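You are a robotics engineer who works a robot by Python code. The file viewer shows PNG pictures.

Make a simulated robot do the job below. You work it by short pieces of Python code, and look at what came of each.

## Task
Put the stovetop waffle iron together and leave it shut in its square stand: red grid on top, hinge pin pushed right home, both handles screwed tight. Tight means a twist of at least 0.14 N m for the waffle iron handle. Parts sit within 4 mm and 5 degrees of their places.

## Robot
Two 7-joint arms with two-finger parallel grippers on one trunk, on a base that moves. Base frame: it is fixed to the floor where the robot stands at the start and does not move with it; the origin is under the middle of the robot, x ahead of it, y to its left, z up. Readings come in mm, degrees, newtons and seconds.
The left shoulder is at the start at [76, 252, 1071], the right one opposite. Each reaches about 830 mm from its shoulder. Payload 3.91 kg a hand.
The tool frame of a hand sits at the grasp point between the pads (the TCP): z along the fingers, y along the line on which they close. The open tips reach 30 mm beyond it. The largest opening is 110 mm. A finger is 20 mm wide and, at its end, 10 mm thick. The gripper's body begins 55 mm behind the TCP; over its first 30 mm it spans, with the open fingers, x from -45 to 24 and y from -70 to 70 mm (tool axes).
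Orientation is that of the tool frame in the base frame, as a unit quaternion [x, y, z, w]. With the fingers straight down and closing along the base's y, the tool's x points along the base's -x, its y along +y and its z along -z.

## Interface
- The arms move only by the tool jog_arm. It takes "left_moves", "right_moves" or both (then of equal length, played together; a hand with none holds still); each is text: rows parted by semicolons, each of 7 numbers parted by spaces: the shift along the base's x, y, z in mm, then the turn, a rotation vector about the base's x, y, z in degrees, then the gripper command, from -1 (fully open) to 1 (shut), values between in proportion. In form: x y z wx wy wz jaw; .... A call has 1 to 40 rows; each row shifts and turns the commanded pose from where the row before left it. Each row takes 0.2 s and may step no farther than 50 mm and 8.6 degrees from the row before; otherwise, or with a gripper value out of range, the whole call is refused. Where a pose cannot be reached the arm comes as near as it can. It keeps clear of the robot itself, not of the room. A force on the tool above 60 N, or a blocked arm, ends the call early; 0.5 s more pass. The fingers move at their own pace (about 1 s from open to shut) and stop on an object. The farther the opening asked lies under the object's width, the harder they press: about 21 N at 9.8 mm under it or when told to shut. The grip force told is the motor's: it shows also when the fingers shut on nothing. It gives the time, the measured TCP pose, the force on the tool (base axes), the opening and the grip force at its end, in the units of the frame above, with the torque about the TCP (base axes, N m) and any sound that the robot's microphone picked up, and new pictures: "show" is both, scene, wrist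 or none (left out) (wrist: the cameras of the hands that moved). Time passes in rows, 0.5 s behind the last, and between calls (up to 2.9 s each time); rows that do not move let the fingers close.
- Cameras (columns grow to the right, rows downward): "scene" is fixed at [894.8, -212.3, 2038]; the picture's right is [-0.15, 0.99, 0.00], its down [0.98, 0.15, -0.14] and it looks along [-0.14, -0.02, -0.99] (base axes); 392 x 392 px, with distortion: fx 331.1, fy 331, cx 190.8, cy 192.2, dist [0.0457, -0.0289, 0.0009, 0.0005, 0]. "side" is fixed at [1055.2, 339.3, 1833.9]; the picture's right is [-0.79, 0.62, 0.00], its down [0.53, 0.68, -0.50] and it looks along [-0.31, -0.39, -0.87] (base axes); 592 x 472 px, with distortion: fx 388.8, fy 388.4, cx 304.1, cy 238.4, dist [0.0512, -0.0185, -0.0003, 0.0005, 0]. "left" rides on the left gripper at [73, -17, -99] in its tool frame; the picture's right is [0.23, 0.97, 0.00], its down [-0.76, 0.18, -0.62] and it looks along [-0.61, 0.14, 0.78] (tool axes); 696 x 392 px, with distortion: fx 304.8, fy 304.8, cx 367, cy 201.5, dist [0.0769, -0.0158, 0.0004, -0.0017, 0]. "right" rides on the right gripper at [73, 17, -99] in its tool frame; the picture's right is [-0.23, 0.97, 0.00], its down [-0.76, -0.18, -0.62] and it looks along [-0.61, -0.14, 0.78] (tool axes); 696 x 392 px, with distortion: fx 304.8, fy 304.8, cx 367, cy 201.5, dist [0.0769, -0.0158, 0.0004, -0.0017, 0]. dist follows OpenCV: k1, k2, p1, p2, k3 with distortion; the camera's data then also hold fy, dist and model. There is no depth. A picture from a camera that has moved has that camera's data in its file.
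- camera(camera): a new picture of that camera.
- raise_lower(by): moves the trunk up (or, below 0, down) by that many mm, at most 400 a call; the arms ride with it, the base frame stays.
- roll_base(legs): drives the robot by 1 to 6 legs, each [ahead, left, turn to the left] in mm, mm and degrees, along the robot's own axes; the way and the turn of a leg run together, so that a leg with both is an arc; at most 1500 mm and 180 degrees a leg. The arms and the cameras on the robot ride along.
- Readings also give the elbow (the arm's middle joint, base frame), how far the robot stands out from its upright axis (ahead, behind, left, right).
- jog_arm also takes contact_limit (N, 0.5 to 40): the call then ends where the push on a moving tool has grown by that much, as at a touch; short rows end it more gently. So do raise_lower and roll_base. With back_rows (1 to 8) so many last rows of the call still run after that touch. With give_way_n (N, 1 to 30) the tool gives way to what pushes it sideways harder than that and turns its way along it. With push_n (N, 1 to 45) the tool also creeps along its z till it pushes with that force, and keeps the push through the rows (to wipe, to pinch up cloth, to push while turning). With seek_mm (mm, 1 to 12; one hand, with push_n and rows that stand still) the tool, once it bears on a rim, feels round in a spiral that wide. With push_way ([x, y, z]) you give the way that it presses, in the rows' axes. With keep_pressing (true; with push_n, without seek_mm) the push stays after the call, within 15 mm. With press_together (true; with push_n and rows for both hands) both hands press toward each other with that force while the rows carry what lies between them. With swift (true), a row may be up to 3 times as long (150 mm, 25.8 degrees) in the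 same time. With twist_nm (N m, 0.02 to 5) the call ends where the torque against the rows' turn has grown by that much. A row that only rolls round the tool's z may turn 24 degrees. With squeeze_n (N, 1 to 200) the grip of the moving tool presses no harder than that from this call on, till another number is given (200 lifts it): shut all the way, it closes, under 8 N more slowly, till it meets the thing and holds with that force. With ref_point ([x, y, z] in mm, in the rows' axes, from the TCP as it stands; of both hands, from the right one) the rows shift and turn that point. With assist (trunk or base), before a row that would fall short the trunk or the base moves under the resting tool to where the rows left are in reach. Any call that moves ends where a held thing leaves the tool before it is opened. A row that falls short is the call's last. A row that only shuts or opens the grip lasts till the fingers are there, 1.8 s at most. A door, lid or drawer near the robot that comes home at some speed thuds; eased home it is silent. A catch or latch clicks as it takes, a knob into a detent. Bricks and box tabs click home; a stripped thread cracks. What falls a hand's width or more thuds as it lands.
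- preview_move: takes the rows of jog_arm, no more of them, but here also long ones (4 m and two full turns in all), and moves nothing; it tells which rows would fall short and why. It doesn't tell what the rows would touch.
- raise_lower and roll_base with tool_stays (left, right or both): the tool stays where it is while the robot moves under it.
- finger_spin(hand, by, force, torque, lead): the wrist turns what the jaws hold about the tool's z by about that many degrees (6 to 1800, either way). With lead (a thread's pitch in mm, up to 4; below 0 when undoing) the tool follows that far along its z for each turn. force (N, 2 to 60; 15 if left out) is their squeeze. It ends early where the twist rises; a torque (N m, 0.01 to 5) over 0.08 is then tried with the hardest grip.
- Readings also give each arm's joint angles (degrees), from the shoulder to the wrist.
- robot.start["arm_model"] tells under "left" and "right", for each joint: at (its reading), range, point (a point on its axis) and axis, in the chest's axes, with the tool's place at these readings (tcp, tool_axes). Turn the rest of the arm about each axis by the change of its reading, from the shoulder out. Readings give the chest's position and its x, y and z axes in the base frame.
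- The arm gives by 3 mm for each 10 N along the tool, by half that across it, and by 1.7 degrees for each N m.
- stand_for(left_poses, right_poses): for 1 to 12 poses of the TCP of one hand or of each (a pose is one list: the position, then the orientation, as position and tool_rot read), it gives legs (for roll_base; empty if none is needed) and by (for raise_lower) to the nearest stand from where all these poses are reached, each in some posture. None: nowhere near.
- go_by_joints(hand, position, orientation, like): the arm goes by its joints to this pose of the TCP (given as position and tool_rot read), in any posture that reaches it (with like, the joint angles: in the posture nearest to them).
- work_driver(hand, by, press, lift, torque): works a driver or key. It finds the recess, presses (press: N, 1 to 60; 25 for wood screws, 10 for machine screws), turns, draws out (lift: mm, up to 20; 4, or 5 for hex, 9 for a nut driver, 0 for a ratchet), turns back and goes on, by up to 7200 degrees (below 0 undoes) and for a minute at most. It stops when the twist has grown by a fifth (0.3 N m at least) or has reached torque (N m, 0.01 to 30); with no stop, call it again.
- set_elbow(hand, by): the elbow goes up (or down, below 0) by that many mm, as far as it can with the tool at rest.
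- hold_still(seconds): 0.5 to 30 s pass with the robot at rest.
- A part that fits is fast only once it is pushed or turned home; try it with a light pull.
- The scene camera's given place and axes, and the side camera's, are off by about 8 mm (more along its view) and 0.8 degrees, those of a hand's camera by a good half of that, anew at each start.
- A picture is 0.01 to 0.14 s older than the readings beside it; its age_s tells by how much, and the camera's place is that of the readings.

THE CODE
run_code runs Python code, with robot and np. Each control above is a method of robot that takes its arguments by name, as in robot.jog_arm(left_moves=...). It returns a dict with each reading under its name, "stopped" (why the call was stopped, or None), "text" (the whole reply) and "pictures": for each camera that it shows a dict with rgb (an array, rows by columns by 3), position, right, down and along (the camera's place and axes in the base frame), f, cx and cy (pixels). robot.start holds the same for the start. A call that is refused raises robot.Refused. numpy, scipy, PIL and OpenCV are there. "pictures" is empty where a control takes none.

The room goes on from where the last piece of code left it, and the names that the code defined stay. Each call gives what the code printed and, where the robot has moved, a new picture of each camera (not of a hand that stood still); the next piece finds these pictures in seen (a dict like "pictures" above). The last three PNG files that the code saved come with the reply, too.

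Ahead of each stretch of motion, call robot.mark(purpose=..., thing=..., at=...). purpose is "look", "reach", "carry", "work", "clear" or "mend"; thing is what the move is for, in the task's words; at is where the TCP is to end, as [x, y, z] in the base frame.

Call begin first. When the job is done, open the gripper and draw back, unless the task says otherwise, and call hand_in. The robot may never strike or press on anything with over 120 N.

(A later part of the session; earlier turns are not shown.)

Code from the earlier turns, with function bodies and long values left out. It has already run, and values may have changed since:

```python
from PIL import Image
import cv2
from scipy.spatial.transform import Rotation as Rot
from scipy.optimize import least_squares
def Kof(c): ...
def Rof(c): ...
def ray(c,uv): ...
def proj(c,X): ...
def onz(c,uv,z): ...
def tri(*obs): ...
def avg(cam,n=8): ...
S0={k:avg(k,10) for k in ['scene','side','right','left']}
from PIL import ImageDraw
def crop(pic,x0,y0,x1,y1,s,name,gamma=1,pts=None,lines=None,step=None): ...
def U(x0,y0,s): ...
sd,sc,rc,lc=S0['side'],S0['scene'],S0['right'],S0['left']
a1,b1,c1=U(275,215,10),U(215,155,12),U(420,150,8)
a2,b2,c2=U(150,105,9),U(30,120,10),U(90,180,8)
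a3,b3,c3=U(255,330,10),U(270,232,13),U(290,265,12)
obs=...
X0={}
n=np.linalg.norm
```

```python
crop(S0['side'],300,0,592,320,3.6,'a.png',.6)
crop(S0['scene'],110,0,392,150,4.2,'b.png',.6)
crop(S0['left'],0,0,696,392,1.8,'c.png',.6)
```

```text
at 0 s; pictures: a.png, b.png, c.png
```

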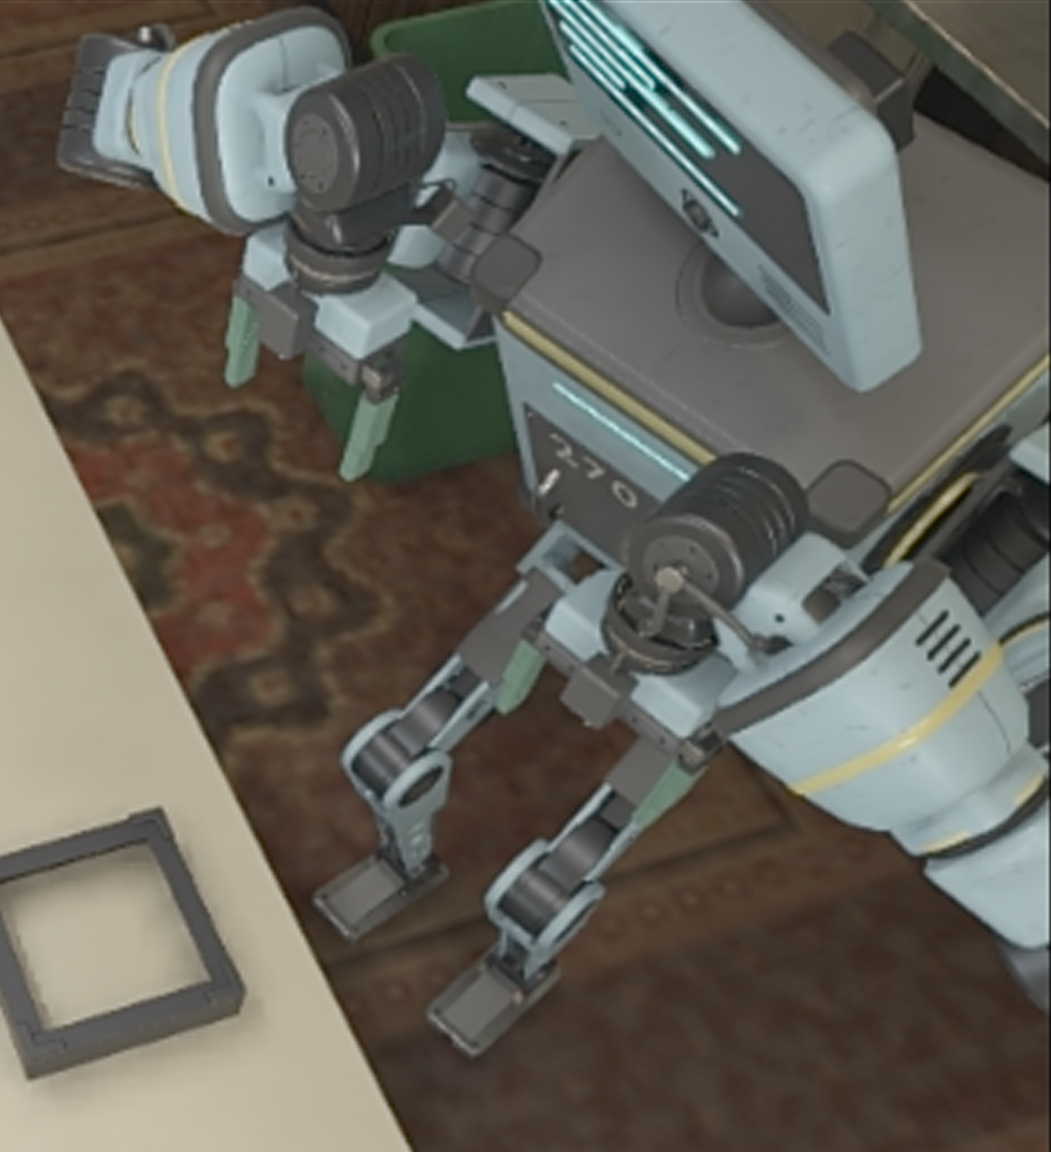

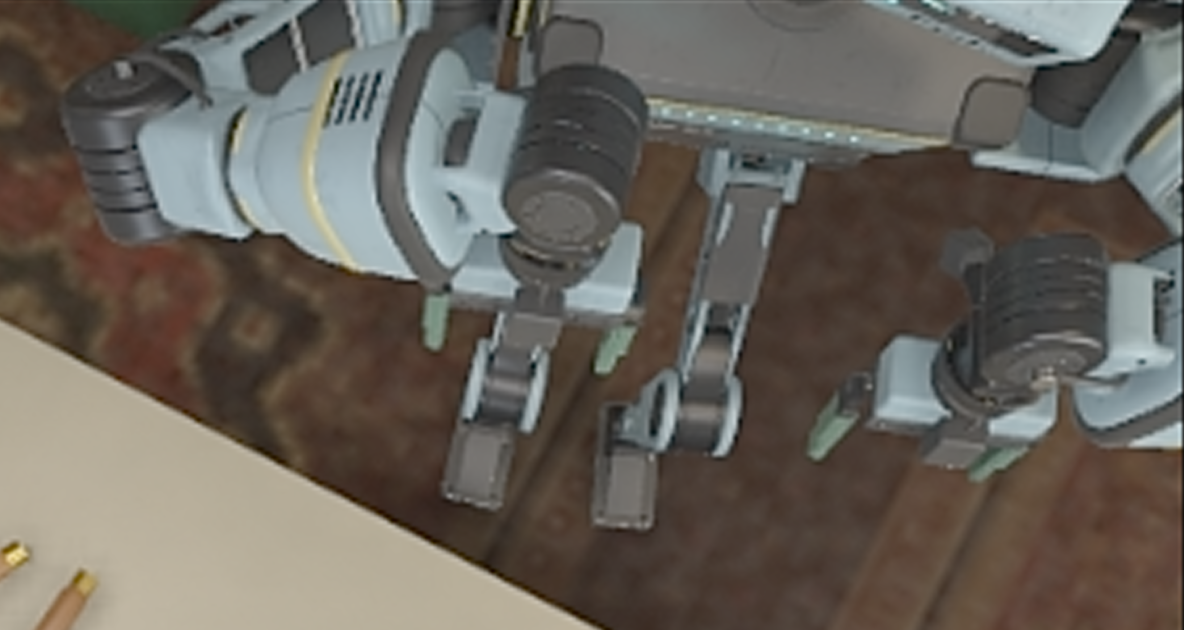

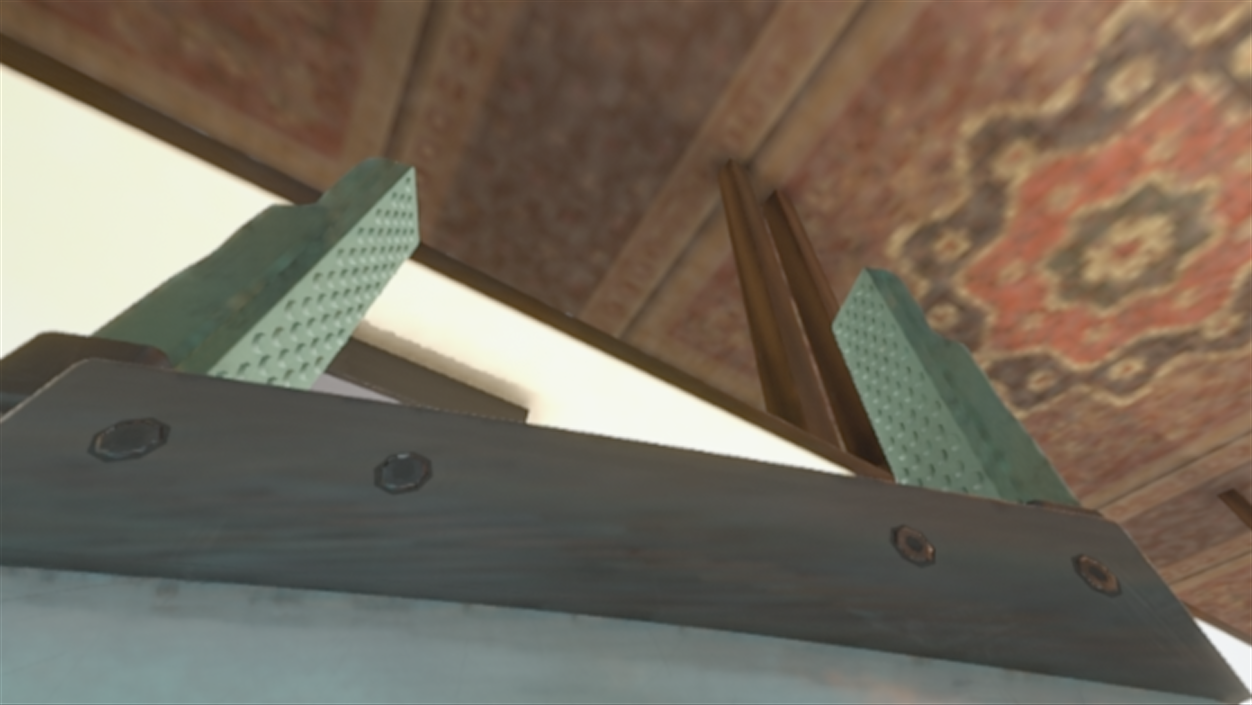

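```python
a4,b4,c4=U(300,0,3.6),U(110,0,4.2),U(0,0,1.8)
for k,(p,q) in {'kneeL':((530,905),(708,440)),'toeL':((450,1035),(622,526)),'chestL':((835,535),(975,148)),'hipR':((535,570),(560,130))}.items():
    print(k,tri((sd,a4(*p)),(sc,b4(*q))))
print('bin base',onz(sd,a4(385,478),0),onz(sd,a4(305,385),0),onz(sd,a4(510,455),0),'top',[onz(sd,a4(372,35),z) for z in (500,600,700,800)], [onz(sc,b4(130,30),z) for z in (0,600)])
print('furn',[onz(sd,a4(870,0),z) for z in (800,1000)],[onz(sd,a4(1050,140),z) for z in (800,1000)])
print('legs',onz(lc,c4(732,160),0),onz(lc,c4(778,192),0),onz(rc,(528,40),0),onz(rc,(215,5),0))
obs['tc1']=[('side',(297,82)),('scene',(94.5,67.5))]; obs['tc2']=[('side',(450,395)),('scene',(376,213))]
obs['st_nearL_bot']=[('side',a1(915,662)),('left',c4(530,410))]
def adj(c,p):
    c=dict(c);R=Rot.from_rotvec(np.radians(p[3:6])).as_matrix()
    c['position']=np.array(c['position'])+p[:3]
    for k in('right','down','along'): c[k]=R@np.array(c[k])
    return c
names=list(obs);cams=['scene','side','right','left']
for k in names: X0[k]=tri(*[(S0[c],uv) for c,uv in obs[k]])[0]
def res(x):
    C={c:adj(S0[c],x[6*i:6*i+6]) for i,c in enumerate(cams)};r=[]
    for j,k in enumerate(names):
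        X=x[24+3*j:27+3*j]
        for c,uv in obs[k]: r+=list((proj(C[c],X)[0]-uv)/.4)
    for i,c in enumerate(cams):
        s=(5,.46) if i<2 else (2.7,.26)
        r+=list(x[6*i:6*i+3]/s[0])+list(x[6*i+3:6*i+6]/s[1])
    return np.array(r)
so=least_squares(res,np.r_[np.zeros(24),np.concatenate([X0[k] for k in names])],loss='soft_l1')
print(so.x[:24].reshape(4,6))
CP={c:so.x[6*i:6*i+6] for i,c in enumerate(cams)}
TH=-19.5
RT=Rot.from_euler('z',TH,degrees=True).as_matrix()
B=lambda p:RT@np.array(p,float)
T=lambda p:np.array(p,float)@RT
X1={k:so.x[24+3*j:27+3*j] for j,k in enumerate(names)}
for k in names: print(k,X1[k],T(X1[k]))
```

```text
kneeL (array([178.02, 115.2 , 489.11]), [4.1, 4.1])
toeL (array([108.25, 105.18,   6.98]), [6.4, 6.4])
chestL (array([ 214.74,  150.  , 1108.89]), [7.7, 7.7])
hipR (array([ -37.52, -125.25,  671.34]), [12.5, 12.5])
bin base [-599.12 -705.65    0.  ] [-651.83 -965.07    0.  ] [-812.86 -606.67    0.  ] top [array([ -828.91, -1127.77,   500.  ]), array([ -687.67, -1017.79,   600.  ]), array([-546.42, -907.81,  700.  ]), array([-405.17, -797.82,  800.  ])] [array([-583.67, -774.34,    0.  ]), array([-148.4 , -608.87,  600.  ])]
furn [array([-940.6 , -453.76,  800.  ]), array([-554.53, -300.35, 1000.  ])] [array([-857.77, -150.02,  800.  ]), array([-487.72,  -55.36, 1000.  ])]
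legs [671.4  363.97   0.  ] [712.88 479.89   0.  ] [700.67 366.26   0.  ] [ 357.17 -657.81   -0.  ]
[[-3.64  2.12 -1.51  0.18  0.39  0.01]
 [ 1.77  2.42  1.18 -0.07  0.22 -0.24]
 [ 0.38 -1.38  0.09  0.08 -0.1  -0.02]
 [-0.    0.02 -0.    0.    0.    0.  ]]
st_nearR_top [592.51 -55.82 890.52] [577.16 145.16 890.52]
st_farR_top [ 752.01 -111.42  889.06] [746.07 145.99 889.06]
st_nearL_top [648.76 105.43 886.57] [576.35 315.94 886.57]
st_farR_bot [ 753.27 -113.26  846.97] [747.87 144.68 846.97]
red_hingeR [ 651.89 -681.79  862.75] [ 842.08 -425.08  862.75]
red_studR [ 769.87 -770.11  863.68] [ 982.78 -468.95  863.68]
red_studL [ 859.01 -649.3   864.12] [1026.48 -325.32  864.12]
red_hingeL [ 738.97 -563.17  858.33] [ 884.58 -284.19  858.33]
red_stud [ 825.82 -760.18  855.35] [1032.2  -440.91  855.35]
h1_hole [ 529.83 -538.78  862.4 ] [ 679.29 -331.02  862.4 ]
h2_hole [ 543.76 -478.35  861.57] [ 672.25 -269.4   861.57]
h1_end [ 607.47 -625.25  861.2 ] [ 781.34 -386.61  861.2 ]
h2_end [ 649.24 -525.69  860.01] [ 787.48 -278.82  860.01]
g_studR [831.   164.12 849.08] [728.55 432.1  849.08]
g_studL [880.88 306.39 851.29] [728.07 582.86 851.29]
g_hingeL [1022.24  257.28  846.49] [877.73 583.75 846.49]
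g_hingeR [972.15 114.09 849.72] [878.31 432.06 849.72]
g_stud [831.14 276.08 843.06] [691.31 537.68 843.06]
pin_head [ 799.5  -378.33  856.34] [879.93 -89.75 856.34]
pin_tip [ 839.27 -265.19  848.81] [879.66  30.18 848.81]
tc1 [ 290.73 -669.26  843.8 ] [ 497.46 -533.82  843.8 ]
tc2 [685.2  442.11 826.12] [498.32 645.47 826.12]
st_nearL_bot [643.34 102.54 835.44] [572.21 311.41 835.44]
at 0 s; pictures: none, as the robot has not moved
```

```python
def res2(x):
    r=list(res(x)); Z={k:x[26+3*j] for j,k in enumerate(names)}
    for grp in (['tc1','tc2','st_farR_bot','st_nearL_bot'],['st_nearR_top','st_farR_top','st_nearL_top'],['red_hingeR','red_studR','red_studL','red_hingeL','g_studR','g_studL','g_hingeL','g_hingeR'],['h1_hole','h2_hole','h1_end','h2_end'],['red_stud','g_stud']):
        m=np.mean([Z[k] for k in grp]); r+=[(Z[k]-m)/.3 for k in grp]
    return np.array(r)
so=least_squares(res2,so.x)
print(so.x[:24].reshape(4,6))
CP={c:so.x[6*i:6*i+6] for i,c in enumerate(cams)}
X1={k:so.x[24+3*j:27+3*j] for j,k in enumerate(names)}
for k in names: print(k,T(X1[k]))
AM=robot.start['arm_model']
def fk(h,q,full=False):
    m=AM[h];R=np.eye(3);t=np.zeros(3);pts=[];axs=[]
    for i in range(7):
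        a=np.array(m['axis'][i]);a=a/n(a);p=np.array(m['point'][i])
        pts.append(R@p+t);axs.append(R@a)
        Ri=Rot.from_rotvec(a*np.radians(q[i]-m['at'][i])).as_matrix()
        t=R@(p-Ri@p)+t;R=R@Ri
    p=R@np.array(m['tcp'])+t;Rt=R@np.array(m['tool_axes']).T
    return (p,Rt,np.array(pts),np.array(axs)) if full else (p,Rt)
st=robot.start
RC0=np.array(st['chest axes']).T;PC0=np.array(st['chest position'])
for h in('left','right'):
    p,R,pts,ax=fk(h,st[h+'_joint angles'],True);print(RC0@p+PC0,Rot.from_matrix(RC0@R).as_quat(),RC0@pts[3]+PC0)
print([a for a in dir(robot) if not a.startswith('_')])
print(robot.preview_move(right_moves="200 -200 -150 0 0 -90 -1")['text'])
```

```text
[[-5.57 -1.75  1.3   0.49  0.25  0.11]
 [ 1.35  1.76 -1.47  0.11  0.31 -0.06]
 [-0.77 -1.58 -1.8   0.37  0.01  0.02]
 [ 2.    1.57  1.85  0.07 -0.19  0.09]]
st_nearR_top [575.92 146.84 886.58]
st_farR_top [744.63 147.55 886.4 ]
st_nearL_top [575.51 317.93 886.52]
st_farR_bot [748.57 147.48 840.26]
red_hingeR [ 842.77 -426.17  855.18]
red_studR [ 984.34 -470.33  855.2 ]
red_studL [1027.8  -326.28  855.18]
red_hingeL [ 885.03 -281.88  855.14]
red_stud [1033.6  -441.28  848.04]
h1_hole [ 679.15 -331.82  855.65]
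h2_hole [ 671.77 -269.54  855.62]
h1_end [ 781.78 -386.38  855.62]
h2_end [ 787.75 -277.67  855.62]
g_studR [728.14 434.94 855.14]
g_studL [726.93 584.98 855.19]
g_hingeL [875.96 586.01 855.14]
g_hingeR [876.93 435.3  855.14]
g_stud [690.59 539.85 848.06]
pin_head [879.53 -88.66 851.22]
pin_tip [879.19  31.75 843.9 ]
tc1 [ 498.26 -532.87  840.16]
tc2 [501.17 645.62 840.12]
st_nearL_bot [572.67 314.37 840.13]
[ 405.71  151.5  1049.06] [-0.  1. -0. -0.] [ 348.87  435.9  1132.97]
[ 405.42 -149.59 1132.75] [ 0.  1. -0.  0.] [ 345.89 -416.2  1179.27]
['Refused', 'start']
every row is in reach
at 0 s; pictures: scene, side
```

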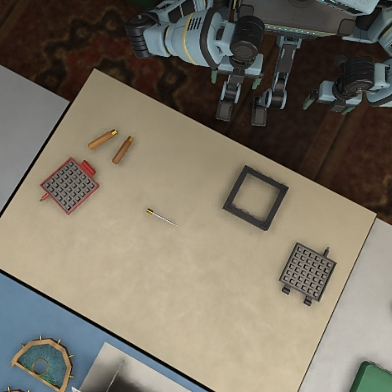

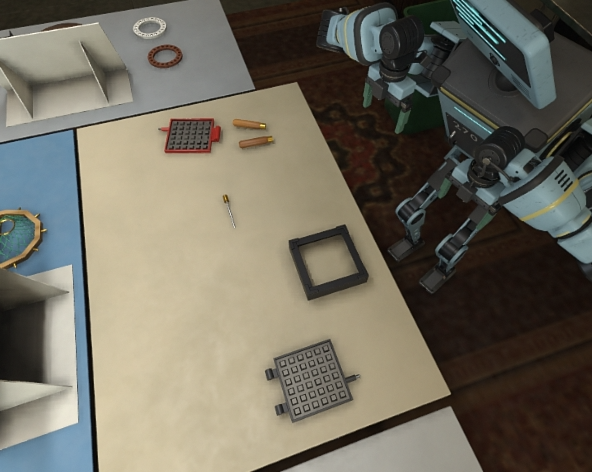

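```python
C0={c:adj(S0[c],CP[c]) for c in cams}
def rect(c,u0,u1,v0,v1,z,s,name,gamma=.7,grid=10):
    # picture: up = +u, left = +v
    uu,vv=np.meshgrid(np.arange(u1,u0,-1/s),np.arange(v1,v0,-1/s),indexing='ij')
    X=np.stack([uu,vv,np.full_like(uu,z)],-1).reshape(-1,3)@RT.T
    q=(X-c['position'])@Rof(c).T; x=q[:,0]/q[:,2];y=q[:,1]/q[:,2];k1,k2,p1,p2,_=c['dist'];r2=x*x+y*y;f=1+k1*r2+k2*r2*r2
    mx=(x*f+2*p1*x*y+p2*(r2+2*x*x))*c['f']+c['cx'];my=(y*f+p1*(r2+2*y*y)+2*p2*x*y)*c['fy']+c['cy']
    mx[(q[:,2]<=0)|(r2>3)]=-10
    a=255*(c.get('rgbf',c['rgb']).astype(np.float32)/255)**gamma
    b=cv2.remap(a,mx.reshape(uu.shape).astype(np.float32),my.reshape(uu.shape).astype(np.float32),cv2.INTER_CUBIC)
    im=Image.fromarray(np.clip(b,0,255).astype(np.uint8));d=ImageDraw.Draw(im)
    for u in range(int(np.ceil(u0/grid))*grid,int(u1)+1,grid):
        d.text((0,(u1-u)*s-5),str(u),fill=(0,0,255))
        for v in range(int(np.ceil(v0/grid))*grid,int(v1)+1,grid):
            x,y=(v1-v)*s,(u1-u)*s; d.ellipse([x-1,y-1,x+1,y+1],fill=(0,200,255))
    for v in range(int(np.ceil(v0/grid))*grid,int(v1)+1,grid): d.text(((v1-v)*s-8,0),str(v),fill=(0,0,255))
    im.save(name)
rect(C0['side'],680,920,420,600,855,5,'a.png')
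rect(C0['side'],560,760,130,330,886,5,'b.png',.45)
rect(C0['scene'],650,1050,-490,-240,855,3,'c.png',grid=20)
```

```text
at 0 s; pictures: a.png, b.png, c.png
```

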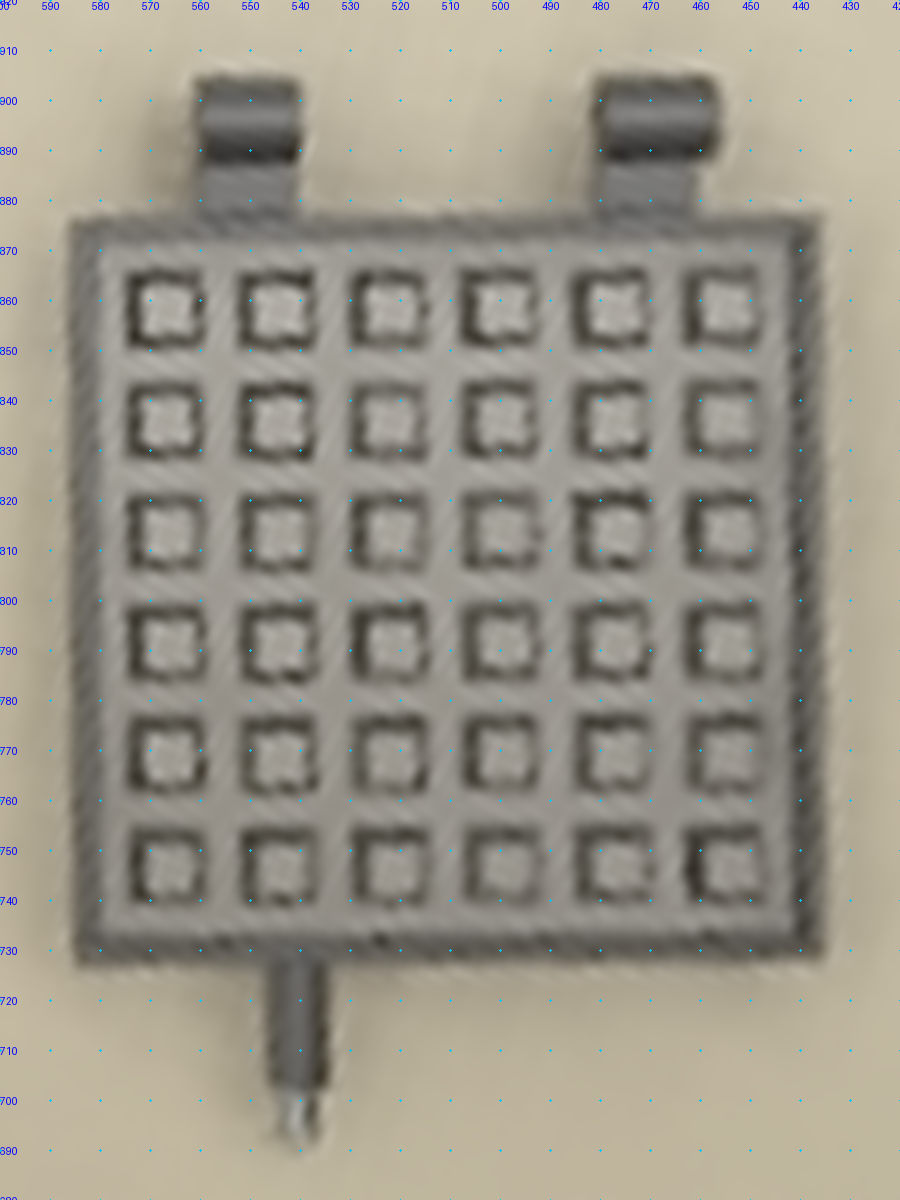

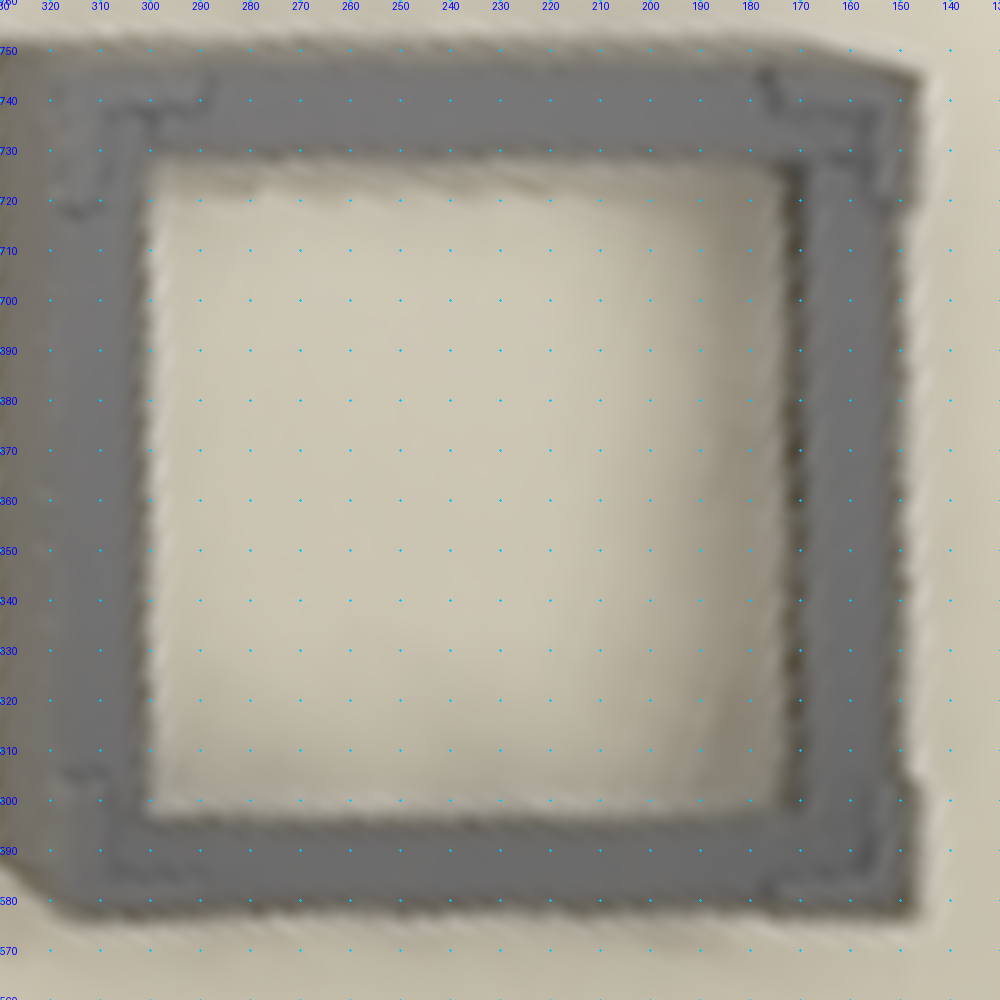

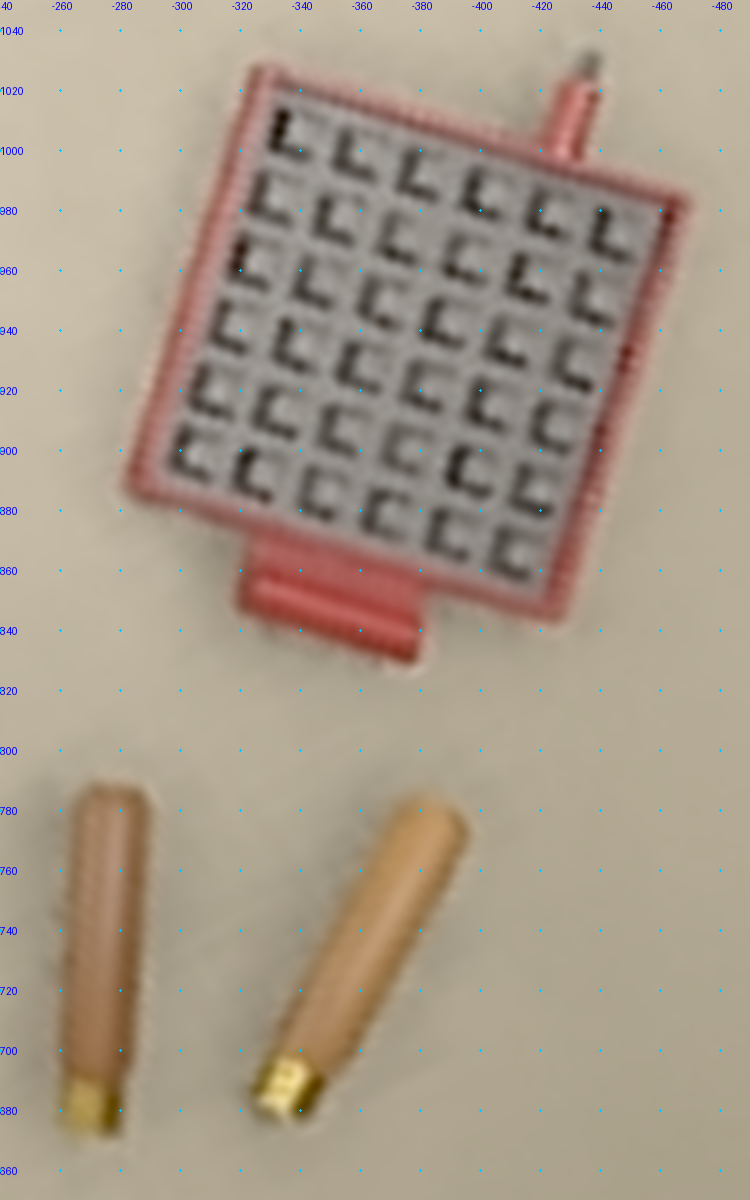

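```python
Rz=lambda a:Rot.from_euler('z',a,degrees=True).as_matrix()
Ry=lambda a:Rot.from_euler('y',a,degrees=True).as_matrix()
Rx=lambda a:Rot.from_euler('x',a,degrees=True).as_matrix()
RD=np.diag([-1.,1,-1])
def chest(b,pc=(59.1,0,1082),Rc=RC0):  # b in table frame (u,v,heading)
    R=Rz(b[2]);return R@np.array(pc)+[b[0],b[1],0],R@Rc
def rodr(a,t):
    K=np.array([[0,-a[2],a[1]],[a[2],0,-a[0]],[-a[1],a[0],0]]);return np.eye(3)+np.sin(t)*K+(1-np.cos(t))*K@K
AMn={h:{k:np.array(v,float) for k,v in AM[h].items()} for h in AM}
def fk(h,q):
    m=AMn[h];R=np.eye(3);t=np.zeros(3);pts=[];axs=[]
    for i in range(7):
        a=m['axis'][i]/n(m['axis'][i]);p=m['point'][i]
        pts.append(R@p+t);axs.append(R@a)
        Ri=rodr(a,np.radians(q[i]-m['at'][i]));t=R@(p-Ri@p)+t;R=R@Ri
    return R@m['tcp']+t,R@m['tool_axes'].T,np.array(pts),np.array(axs)
def ik(h,q,p,R,ch,it=25):
    pc,Rc=ch;p=Rc.T@(p-pc);R=Rc.T@R;q=np.array(q,float);lo,hi=AMn[h]['range'].T
    for _ in range(it):
        pp,RR,pts,ax=fk(h,q);e=np.r_[(p-pp)/300,Rot.from_matrix(R@RR.T).as_rotvec()]
        if n(e)<1e-3:break
        J=np.vstack([np.cross(ax,pp-pts).T/300,ax.T]);w=np.ones(7)
        for k in range(3):
            Jw=J*w;dq=np.degrees(w*(Jw.T@np.linalg.solve(Jw@Jw.T+1e-3*np.eye(6),e)))
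            bad=((q+dq>hi)|(q+dq<lo))&(w>0)
            if not bad.any():break
            w[bad]=0
        q=np.clip(q+dq*min(1,15/max(1e-9,abs(dq).max())),lo,hi)
    pp,RR,pts,ax=fk(h,q)
    return q,n(p-pp),np.degrees(n(Rot.from_matrix(R@RR.T).as_rotvec())),pts@Rc.T+pc
def simpath(h,q,poses,ch,verbose=True):
    pc,Rc=ch;p0,R0,_,_=fk(h,q);p0=Rc@p0+pc;R0=Rc@R0;out=[]
    for p,R in poses:
        p=np.array(p,float);rv=Rot.from_matrix(R@R0.T).as_rotvec();N=int(max(n(p-p0)/40,np.degrees(n(rv))/8))+1;me=0
        for i in range(1,N+1):
            q,ep,er,pts=ik(h,q,p0+(p-p0)*i/N,Rot.from_rotvec(rv*i/N).as_matrix()@R0,ch);me=max(me,ep+er)
        if verbose: print(h,p.round(),q.round(),'err %.1f %.1f max %.1f'%(ep,er,me),'elb',pts[3].round(),'wr',pts[5].round(),'d %.0f'%n(pts[5]-pts[1]))
        out.append((q,me,pts));p0,R0=p,R
    return out
qL,qR=st['left_joint angles'],st['right_joint angles']
for b in [(200,330,25),(190,300,30),(220,400,19.5),(200,400,25)]:
    ch=chest(b);print(b,'neck in body',Rz(b[2]).T@(np.array([572-b[0],262-b[1],0])))
    simpath('left',qL,[((714,540,960),RD),((714,540,872),RD),((572,262,940),RD)],ch)
    simpath('right',qR,[((897,470,960),RD),((897,470,872),RD),((755,192,940),RD)],ch)
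```

```text
(200, 330, 25) neck in body [ 308.41 -218.84    0.  ]
left [714. 540. 960.] [ 125.    3.  -81.   70.   90. -100.   42.] err 0.0 0.0 max 0.0 elb [ 469.  721. 1098.] wr [ 714.  540. 1150.] d 559
left [714. 540. 872.] [118.   4. -86.  72.  85. -92.  43.] err 0.0 0.0 max 0.0 elb [ 468.  725. 1051.] wr [ 714.  540. 1062.] d 554
left [572. 262. 940.] [138. -20. -92.  83. 105. -83.  83.] err 25.4 6.0 max 31.4 elb [ 486.  583. 1153.] wr [ 581.  290. 1134.] d 519
right [897. 470. 960.] [ 127.   10.  -83.   37.  -93.   99. -128.] err 0.0 0.0 max 0.1 elb [ 688.  248. 1105.] wr [ 897.  470. 1150.] d 625
right [897. 470. 872.] [ 119.   12.  -85.   41.  -95.   91. -126.] err 0.0 0.0 max 0.0 elb [ 692.  239. 1059.] wr [ 897.  470. 1062.] d 621
right [755. 192. 940.] [ 121.   71.  -79.  116.  -85.  100. -109.] err 0.0 0.0 max 0.2 elb [ 629.  -84. 1076.] wr [ 755.  192. 1130.] d 388
(190, 300, 30) neck in body [ 311.82 -223.91    0.  ]
left [714. 540. 960.] [126.  -4. -82.  58.  89. -99.  32.] err 0.1 0.0 max 0.1 elb [ 441.  675. 1101.] wr [ 714.  540. 1150.] d 590
left [714. 540. 872.] [118.  -3. -86.  60.  85. -92.  33.] err 0.0 0.0 max 0.0 elb [ 440.  681. 1054.] wr [ 714.  540. 1062.] d 584
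left [572. 262. 940.] [137. -22. -91.  81. 105. -83.  77.] err 21.6 5.0 max 26.6 elb [ 454.  570. 1151.] wr [ 576.  287. 1134.] d 525
right [897. 470. 960.] [ 127.   13.  -83.   36.  -94.   99. -127.] err 0.0 0.0 max 0.1 elb [ 689.  246. 1105.] wr [ 897.  470. 1150.] d 628
right [897. 470. 872.] [ 119.   15.  -84.   39.  -95.   91. -125.] err 0.0 0.0 max 0.0 elb [ 695.  237. 1059.] wr [ 897.  470. 1062.] d 623
right [755. 192. 940.] [ 121.   74.  -78.  117.  -85.  100. -106.] err 0.0 0.0 max 0.1 elb [ 642.  -90. 1076.] wr [ 755.  192. 1130.] d 385
(220, 400, 19.5) neck in body [ 285.74 -247.58    0.  ]
left [714. 540. 960.] [ 125.    5.  -81.   81.   92. -100.   56.] err 0.0 0.0 max 0.0 elb [ 521.  775. 1097.] wr [ 714.  540. 1150.] d 527
left [714. 540. 872.] [118.   6. -86.  82.  86. -93.  57.] err 0.0 0.0 max 0.0 elb [ 520.  780. 1051.] wr [ 714.  540. 1062.] d 521
left [572. 262. 940.] [121. -20. -81.  90.  89. -93.  91.] err 47.0 5.7 max 52.7 elb [ 540.  631. 1074.] wr [ 566.  327. 1122.] d 494
right [897. 470. 960.] [ 126.   17.  -82.   54.  -92.  100. -123.] err 0.1 0.0 max 0.1 elb [ 706.  233. 1099.] wr [ 897.  470. 1150.] d 598
right [897. 470. 872.] [ 118.   18.  -84.   56.  -95.   92. -122.] err 0.0 0.0 max 0.0 elb [ 707.  227. 1055.] wr [ 897.  470. 1062.] d 593
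right [755. 192. 940.] [ 121.   74.  -78.  118.  -85.  100. -116.] err 0.0 0.0 max 0.1 elb [ 594.  -65. 1076.] wr [ 755.  192. 1130.] d 384
(200, 400, 25) neck in body [ 278.83 -282.28    0.  ]
left [714. 540. 960.] [126.  -6. -82.  66.  91. -99.  47.] err 0.0 0.0 max 0.0 elb [ 485.  742. 1103.] wr [ 714.  540. 1150.] d 570
left [714. 540. 872.] [119.  -5. -87.  68.  86. -92.  48.] err 0.0 0.0 max 0.0 elb [ 485.  747. 1055.] wr [ 714.  540. 1062.] d 565
left [572. 262. 940.] [146. -22. -95.  87. 113. -70.  81.] err 56.5 7.8 max 64.3 elb [ 474.  635. 1189.] wr [ 552.  341. 1133.] d 507
right [897. 470. 960.] [ 125.   25.  -81.   57.  -93.  100. -123.] err 0.1 0.0 max 0.1 elb [ 707.  232. 1096.] wr [ 897.  470. 1150.] d 591
right [897. 470. 872.] [ 118.   26.  -83.   59.  -96.   92. -122.] err 0.0 0.0 max 0.0 elb [ 708.  226. 1053.] wr [ 897.  470. 1062.] d 586
right [755. 192. 940.] [ 120.   82.  -77.  117.  -85.  100. -119.] err 0.0 0.0 max 0.1 elb [ 583.  -58. 1076.] wr [ 755.  192. 1130.] d 384
at 0 s; pictures: none, as the robot has not moved
```

```python
ST=dict(st); LOG=[]
def upd(r):
    for k,v in r.items():
        if k not in('pictures',): ST[k]=v
    LOG.append({k:v for k,v in r.items() if k!='pictures'}); return r
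def pose(h): return T(ST[h+'_position']),RT.T@Rot.from_quat(ST[h+'_tool_rot']).as_matrix()
def curchest(): return T(ST['chest position']),RT.T@np.array(ST['chest axes']).T
def basep():
    x,y,a=ST['robot x, y, heading'];p=T([x,y,0]);return np.array([p[0],p[1],a-TH])
def rep(r,hs=('left','right')):
    print('t',r.get('clock'),'stopped:',r['stopped'])
    known=('clock','left_','right_','trunk travel','robot x','stands out','chest ')
    ex=[l for l in r['text'].split('\n') if not l.startswith(known)]
    if ex: print('  TEXT',ex)
    for h in hs:
        p,R=pose(h)
        print(' ',h,'p',p,'z',R[:,2].round(3).tolist(),'y',R[:,1].round(3).tolist(),'F',T(ST[h+'_ft_force']),'M',T(ST[h+'_torque']),'gap',ST[h+'_finger_gap'],'gf',ST[h+'_grasp_force'],'q',np.round(ST[h+'_joint angles']))
def roll_to(u,v,hd,**k):
    b=basep();d=Rz(b[2]).T@np.array([u-b[0],v-b[1],0]);a=hd-b[2]
    if abs(a)>.5:
        t=np.radians(a);d=Rz(-a/2)@d*(t/2)/np.sin(t/2)
    else: a=0
    return upd(robot.roll_base(legs=[[float(d[0]),float(d[1]),float(a)]],**k))
def mark(purpose,thing,at): robot.mark(purpose=purpose,thing=thing,at=[float(round(x,1)) for x in B(at)])
SN={}
def snap(name,cs=('left','right','scene','side'),k=6):
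    SN[name]={c:avg(c,k) for c in cs}
    for c in cs:
        if c in('left','right'): SN[name][c]['tool']=pose(c);SN[name][c]['gap']=ST[c+'_finger_gap']
    return SN[name]
mark('reach','grey grid',(714,540,872))
r=roll_to(260,340,19.5);rep(r);print(basep(),ST['chest position'],ST['chest axes'])
s1=snap('s1')
crop(s1['right'],150,0,600,300,2.6,'a.png',.7)
crop(s1['left'],100,0,550,280,2.6,'b.png',.7)
```

```text
t 2.8 stopped: None
  left p [ 592.45  613.03 1049.5 ] z [-0.003, 0.001, -1.0] y [-0.332, 0.943, 0.002] F [-0.82 -0.08  0.7 ] M [-0.03 -0.02  0.03] gap 109.7 gf 0.0 q [ 132.   38.  -71.  118.  110. -108.   84.]
  right p [ 691.78  329.84 1132.8 ] z [0.0, 0.0, -1.0] y [-0.332, 0.943, 0.0] F [-0.36  0.4  -0.2 ] M [ 0.01 -0.01  0.01] gap 110.1 gf 0.1 q [141.  34. -68. 108. -62. 115. -97.]
[262.2  340.13  19.4 ] [417.0, 231.4, 1081.9] [[0.8513, -0.0017, -0.5246], [0.0023, 1.0, 0.0005], [0.5246, -0.0016, 0.8513]]
at 3 s; pictures: scene, right, left, side, a.png, b.png
```

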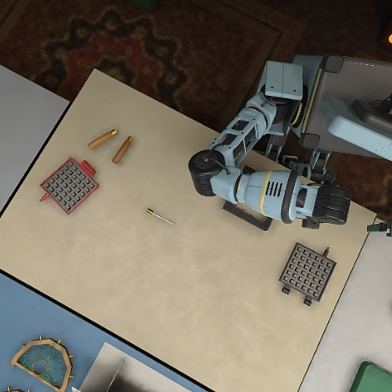

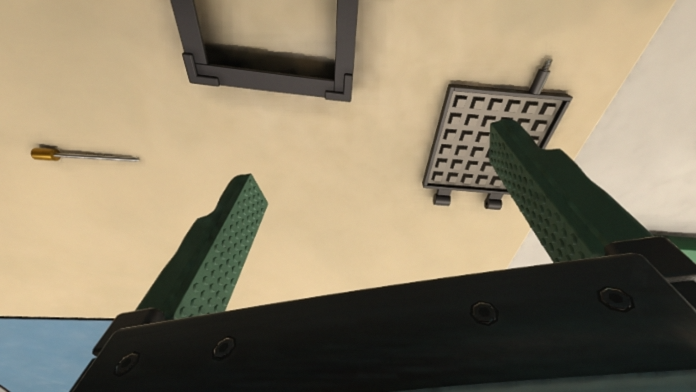

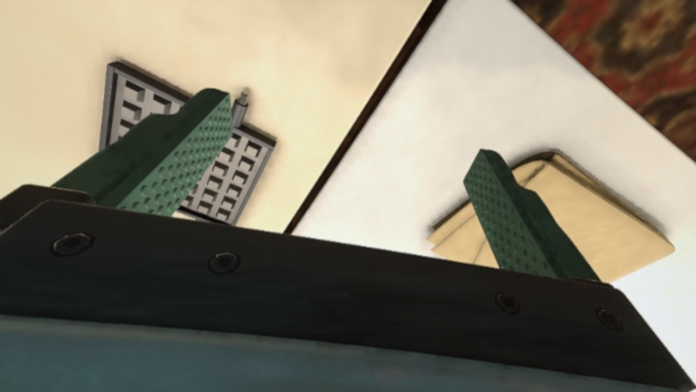

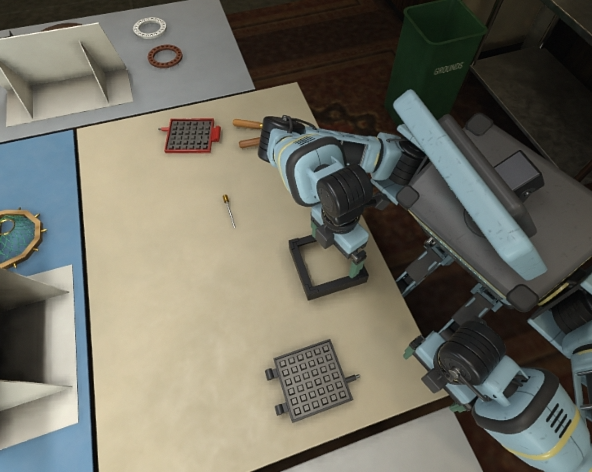

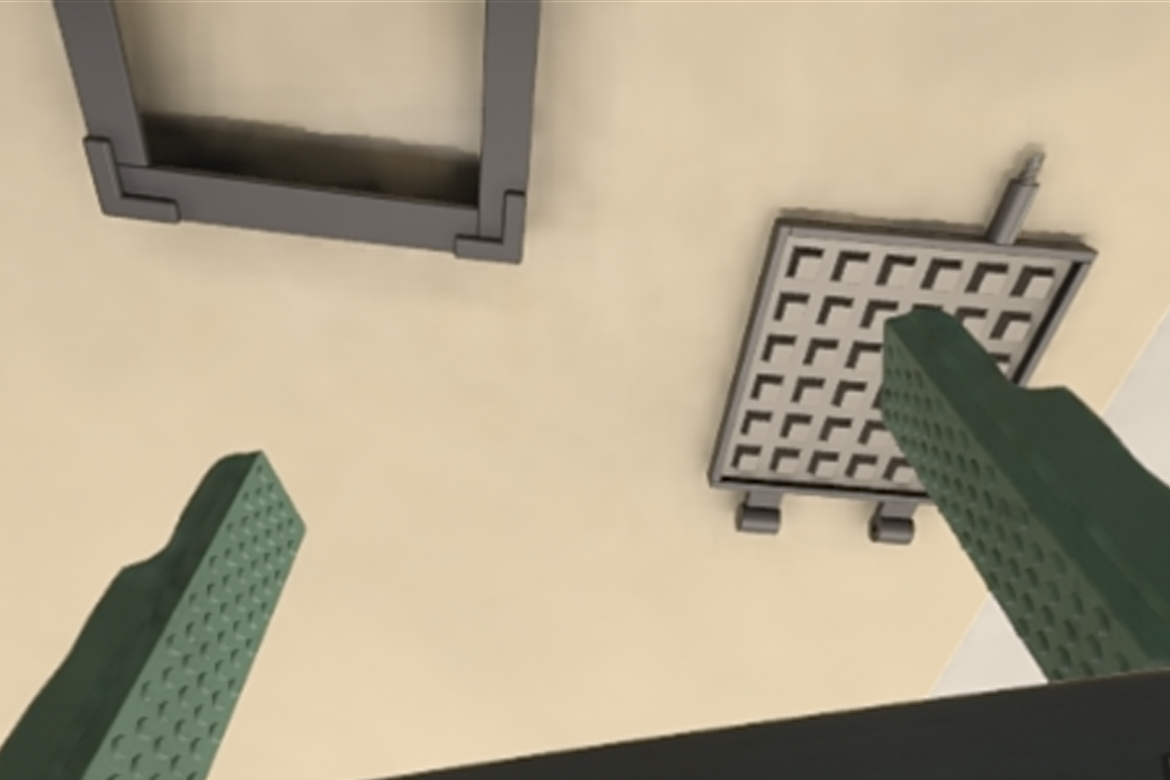

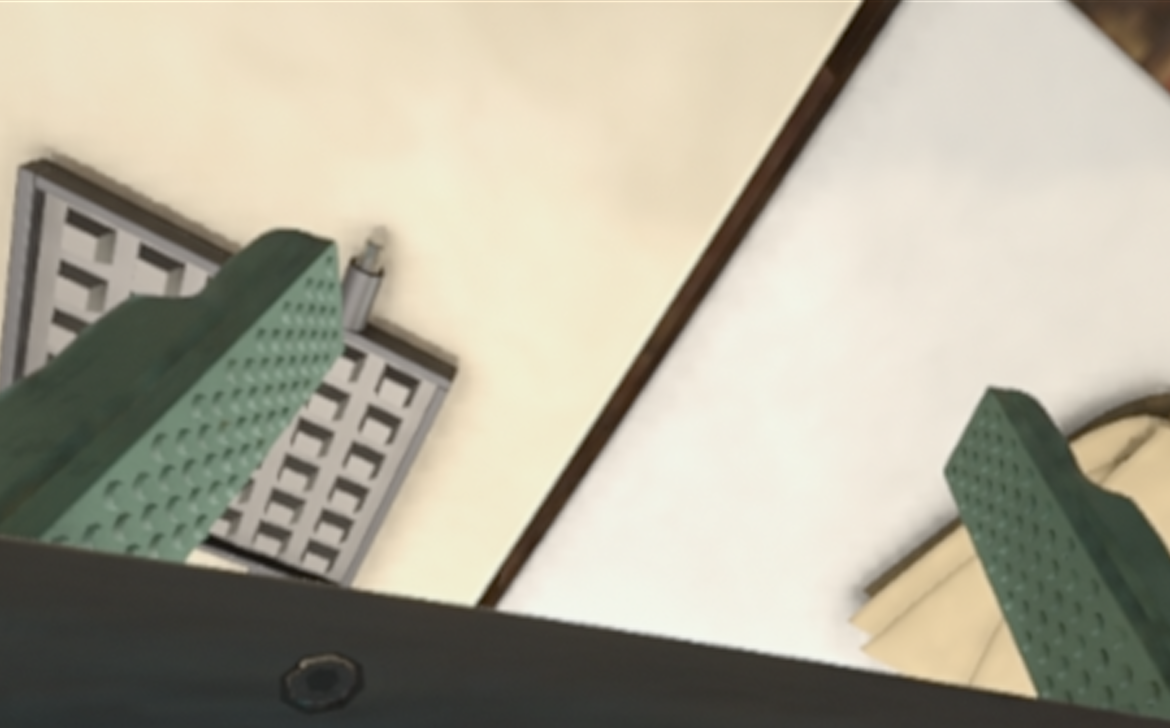

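```python
from scipy.ndimage import gaussian_filter1d
JAW={'left':-1.,'right':-1.}
g2j=lambda g:float(np.clip(1-g/55,-1,1))
def plan(wps,v=200,w=36,smooth=.5,ease=True,start=None):
    # wps: {hand:[(p,R,gap or None),...]} in table frame; same count per hand
    hs=list(wps);K=len(wps[hs[0]]);D={}
    for h in hs:
        p0,R0=(start or {}).get(h) or pose(h);P=[p0];Rs=[R0];J=[JAW[h]]
        for p,R,g in wps[h]:
            P.append(P[-1] if p is None else np.array(p,float));Rs.append(Rs[-1] if R is None else R);J.append(J[-1] if g is None else g2j(g))
        D[h]=(np.array(P),Rs,np.array(J))
    vs=np.broadcast_to(v,K)
    dt=[max(1e-2,max(max(n(D[h][0][i+1]-D[h][0][i])/vs[i],np.degrees(Rot.from_matrix(D[h][1][i+1]@D[h][1][i].T).magnitude())/w) for h in hs)) for i in range(K)]
    ts=np.r_[0,np.cumsum(dt)];Tt=ts[-1]
    N=max(1,int(np.ceil(Tt/.2)))
    sp=np.ones(N)
    if ease and N>=2: sp=np.r_[.35,.75,np.ones(N-2),.65,.25]
    tt=np.r_[0,np.cumsum(sp)]/sp.sum()*Tt
    from scipy.spatial.transform import Slerp
    out={}
    for h in hs:
        P,Rs,J=D[h];tf=np.linspace(0,Tt,600);Pf=np.stack([np.interp(tf,ts,P[:,k]) for k in range(3)],1)
        if smooth and K>1:
            ext=np.r_[2*Pf[0]-Pf[:0:-1],Pf,2*Pf[-1]-Pf[-2::-1]]
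            Pf=gaussian_filter1d(ext,min(100,smooth*.2/(Tt/599)),axis=0)[599:1199]
        Pp=np.stack([np.interp(tt,tf,Pf[:,k]) for k in range(3)],1);Rr=Slerp(ts,Rot.from_matrix(np.array(Rs)))(np.clip(tt,0,Tt));Jj=np.interp(tt,ts,J)
        out[h]=[np.r_[Pp[i+1]-Pp[i],np.degrees((Rr[i+1]*Rr[i].inv()).as_rotvec()),Jj[i+1]] for i in range(len(tt)-1)]
    return out
def txt(rows): return '; '.join(' '.join('%.3f'%x for x in np.r_[B(r[:3]),B(r[3:6]),r[6]]) for r in rows)
def prev(rows): return robot.preview_move(**{h+'_moves':txt(r) for h,r in rows.items()})['text']
def run(rows,quiet=False,**k):
    r=upd(robot.jog_arm(**{h+'_moves':txt(x) for h,x in rows.items()},**k))
    for h in rows: JAW[h]=rows[h][-1][6]
    if not quiet: rep(r,list(rows))
    return r
def rel(h,d,N=1,w=(0,0,0),gap=None): return [np.r_[np.array(d,float)/N,np.array(w,float)/N,JAW[h] if gap is None else g2j(gap)]]*N
rows=plan({'left':[((700,545,990),RD,45),((714,540,915),RD,45)],'right':[((885,462,1000),RD,45),((895,470,915),RD,45)]})
print(len(rows['left']),prev(rows))
simpath('left',ST['left_joint angles'],[((700,545,990),RD),((714,540,915),RD)],curchest())
simpath('right',ST['right_joint angles'],[((885,462,1000),RD),((895,470,915),RD)],curchest())
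if prev(rows).startswith('every'):
    mark('reach','grey grid',(714,540,872))
    run(rows); s2=snap('s2')
    crop(s2['right'],150,0,600,300,2.6,'a.png',.7)
    crop(s2['left'],100,0,550,280,2.6,'b.png',.7)
```

```text
11 every row is in reach
left [700. 545. 990.] [ 126.   20.  -77.   97.   96. -104.   60.] err 0.0 0.0 max 0.0 elb [ 524.  787. 1105.] wr [ 700.  545. 1180.] d 468
left [714. 540. 915.] [120.  19. -82.  97.  89. -97.  58.] err 0.0 0.0 max 0.0 elb [ 528.  783. 1066.] wr [ 714.  540. 1105.] d 471
right [ 885.  462. 1000.] [ 130.   11.  -82.   58.  -88.  103. -114.] err 0.1 0.0 max 0.1 elb [ 737.  200. 1123.] wr [ 885.  462. 1190.] d 590
right [895. 470. 915.] [ 123.   11.  -85.   57.  -92.   95. -115.] err 0.0 0.0 max 0.0 elb [ 740.  204. 1079.] wr [ 895.  470. 1105.] d 592
t 5.4 stopped: None
  TEXT ["left joints allow a turn about the tool's z of: [230.0, -110.0]", "right joints allow a turn about the tool's z of: [290.0, -50.0]"]
  left p [714.58 542.55 913.6 ] z [-0.003, -0.005, -1.0] y [-0.001, 1.0, -0.005] F [ 0.19  0.07 -0.2 ] M [ 0.02 -0.02  0.03] gap 44.8 gf 0.0 q [126.  19. -90.  96.  94. -91.  58.]
  right p [897.   471.68 914.4 ] z [0.001, -0.004, -1.0] y [-0.001, 1.0, -0.004] F [-0.87 -0.84  0.6 ] M [ 0.01 -0.02 -0.02] gap 45.0 gf 0.1 q [ 128.   11.  -96.   56.  -83.   90. -115.]
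at 5 s; pictures: scene, right, left, side, a.png, b.png
```

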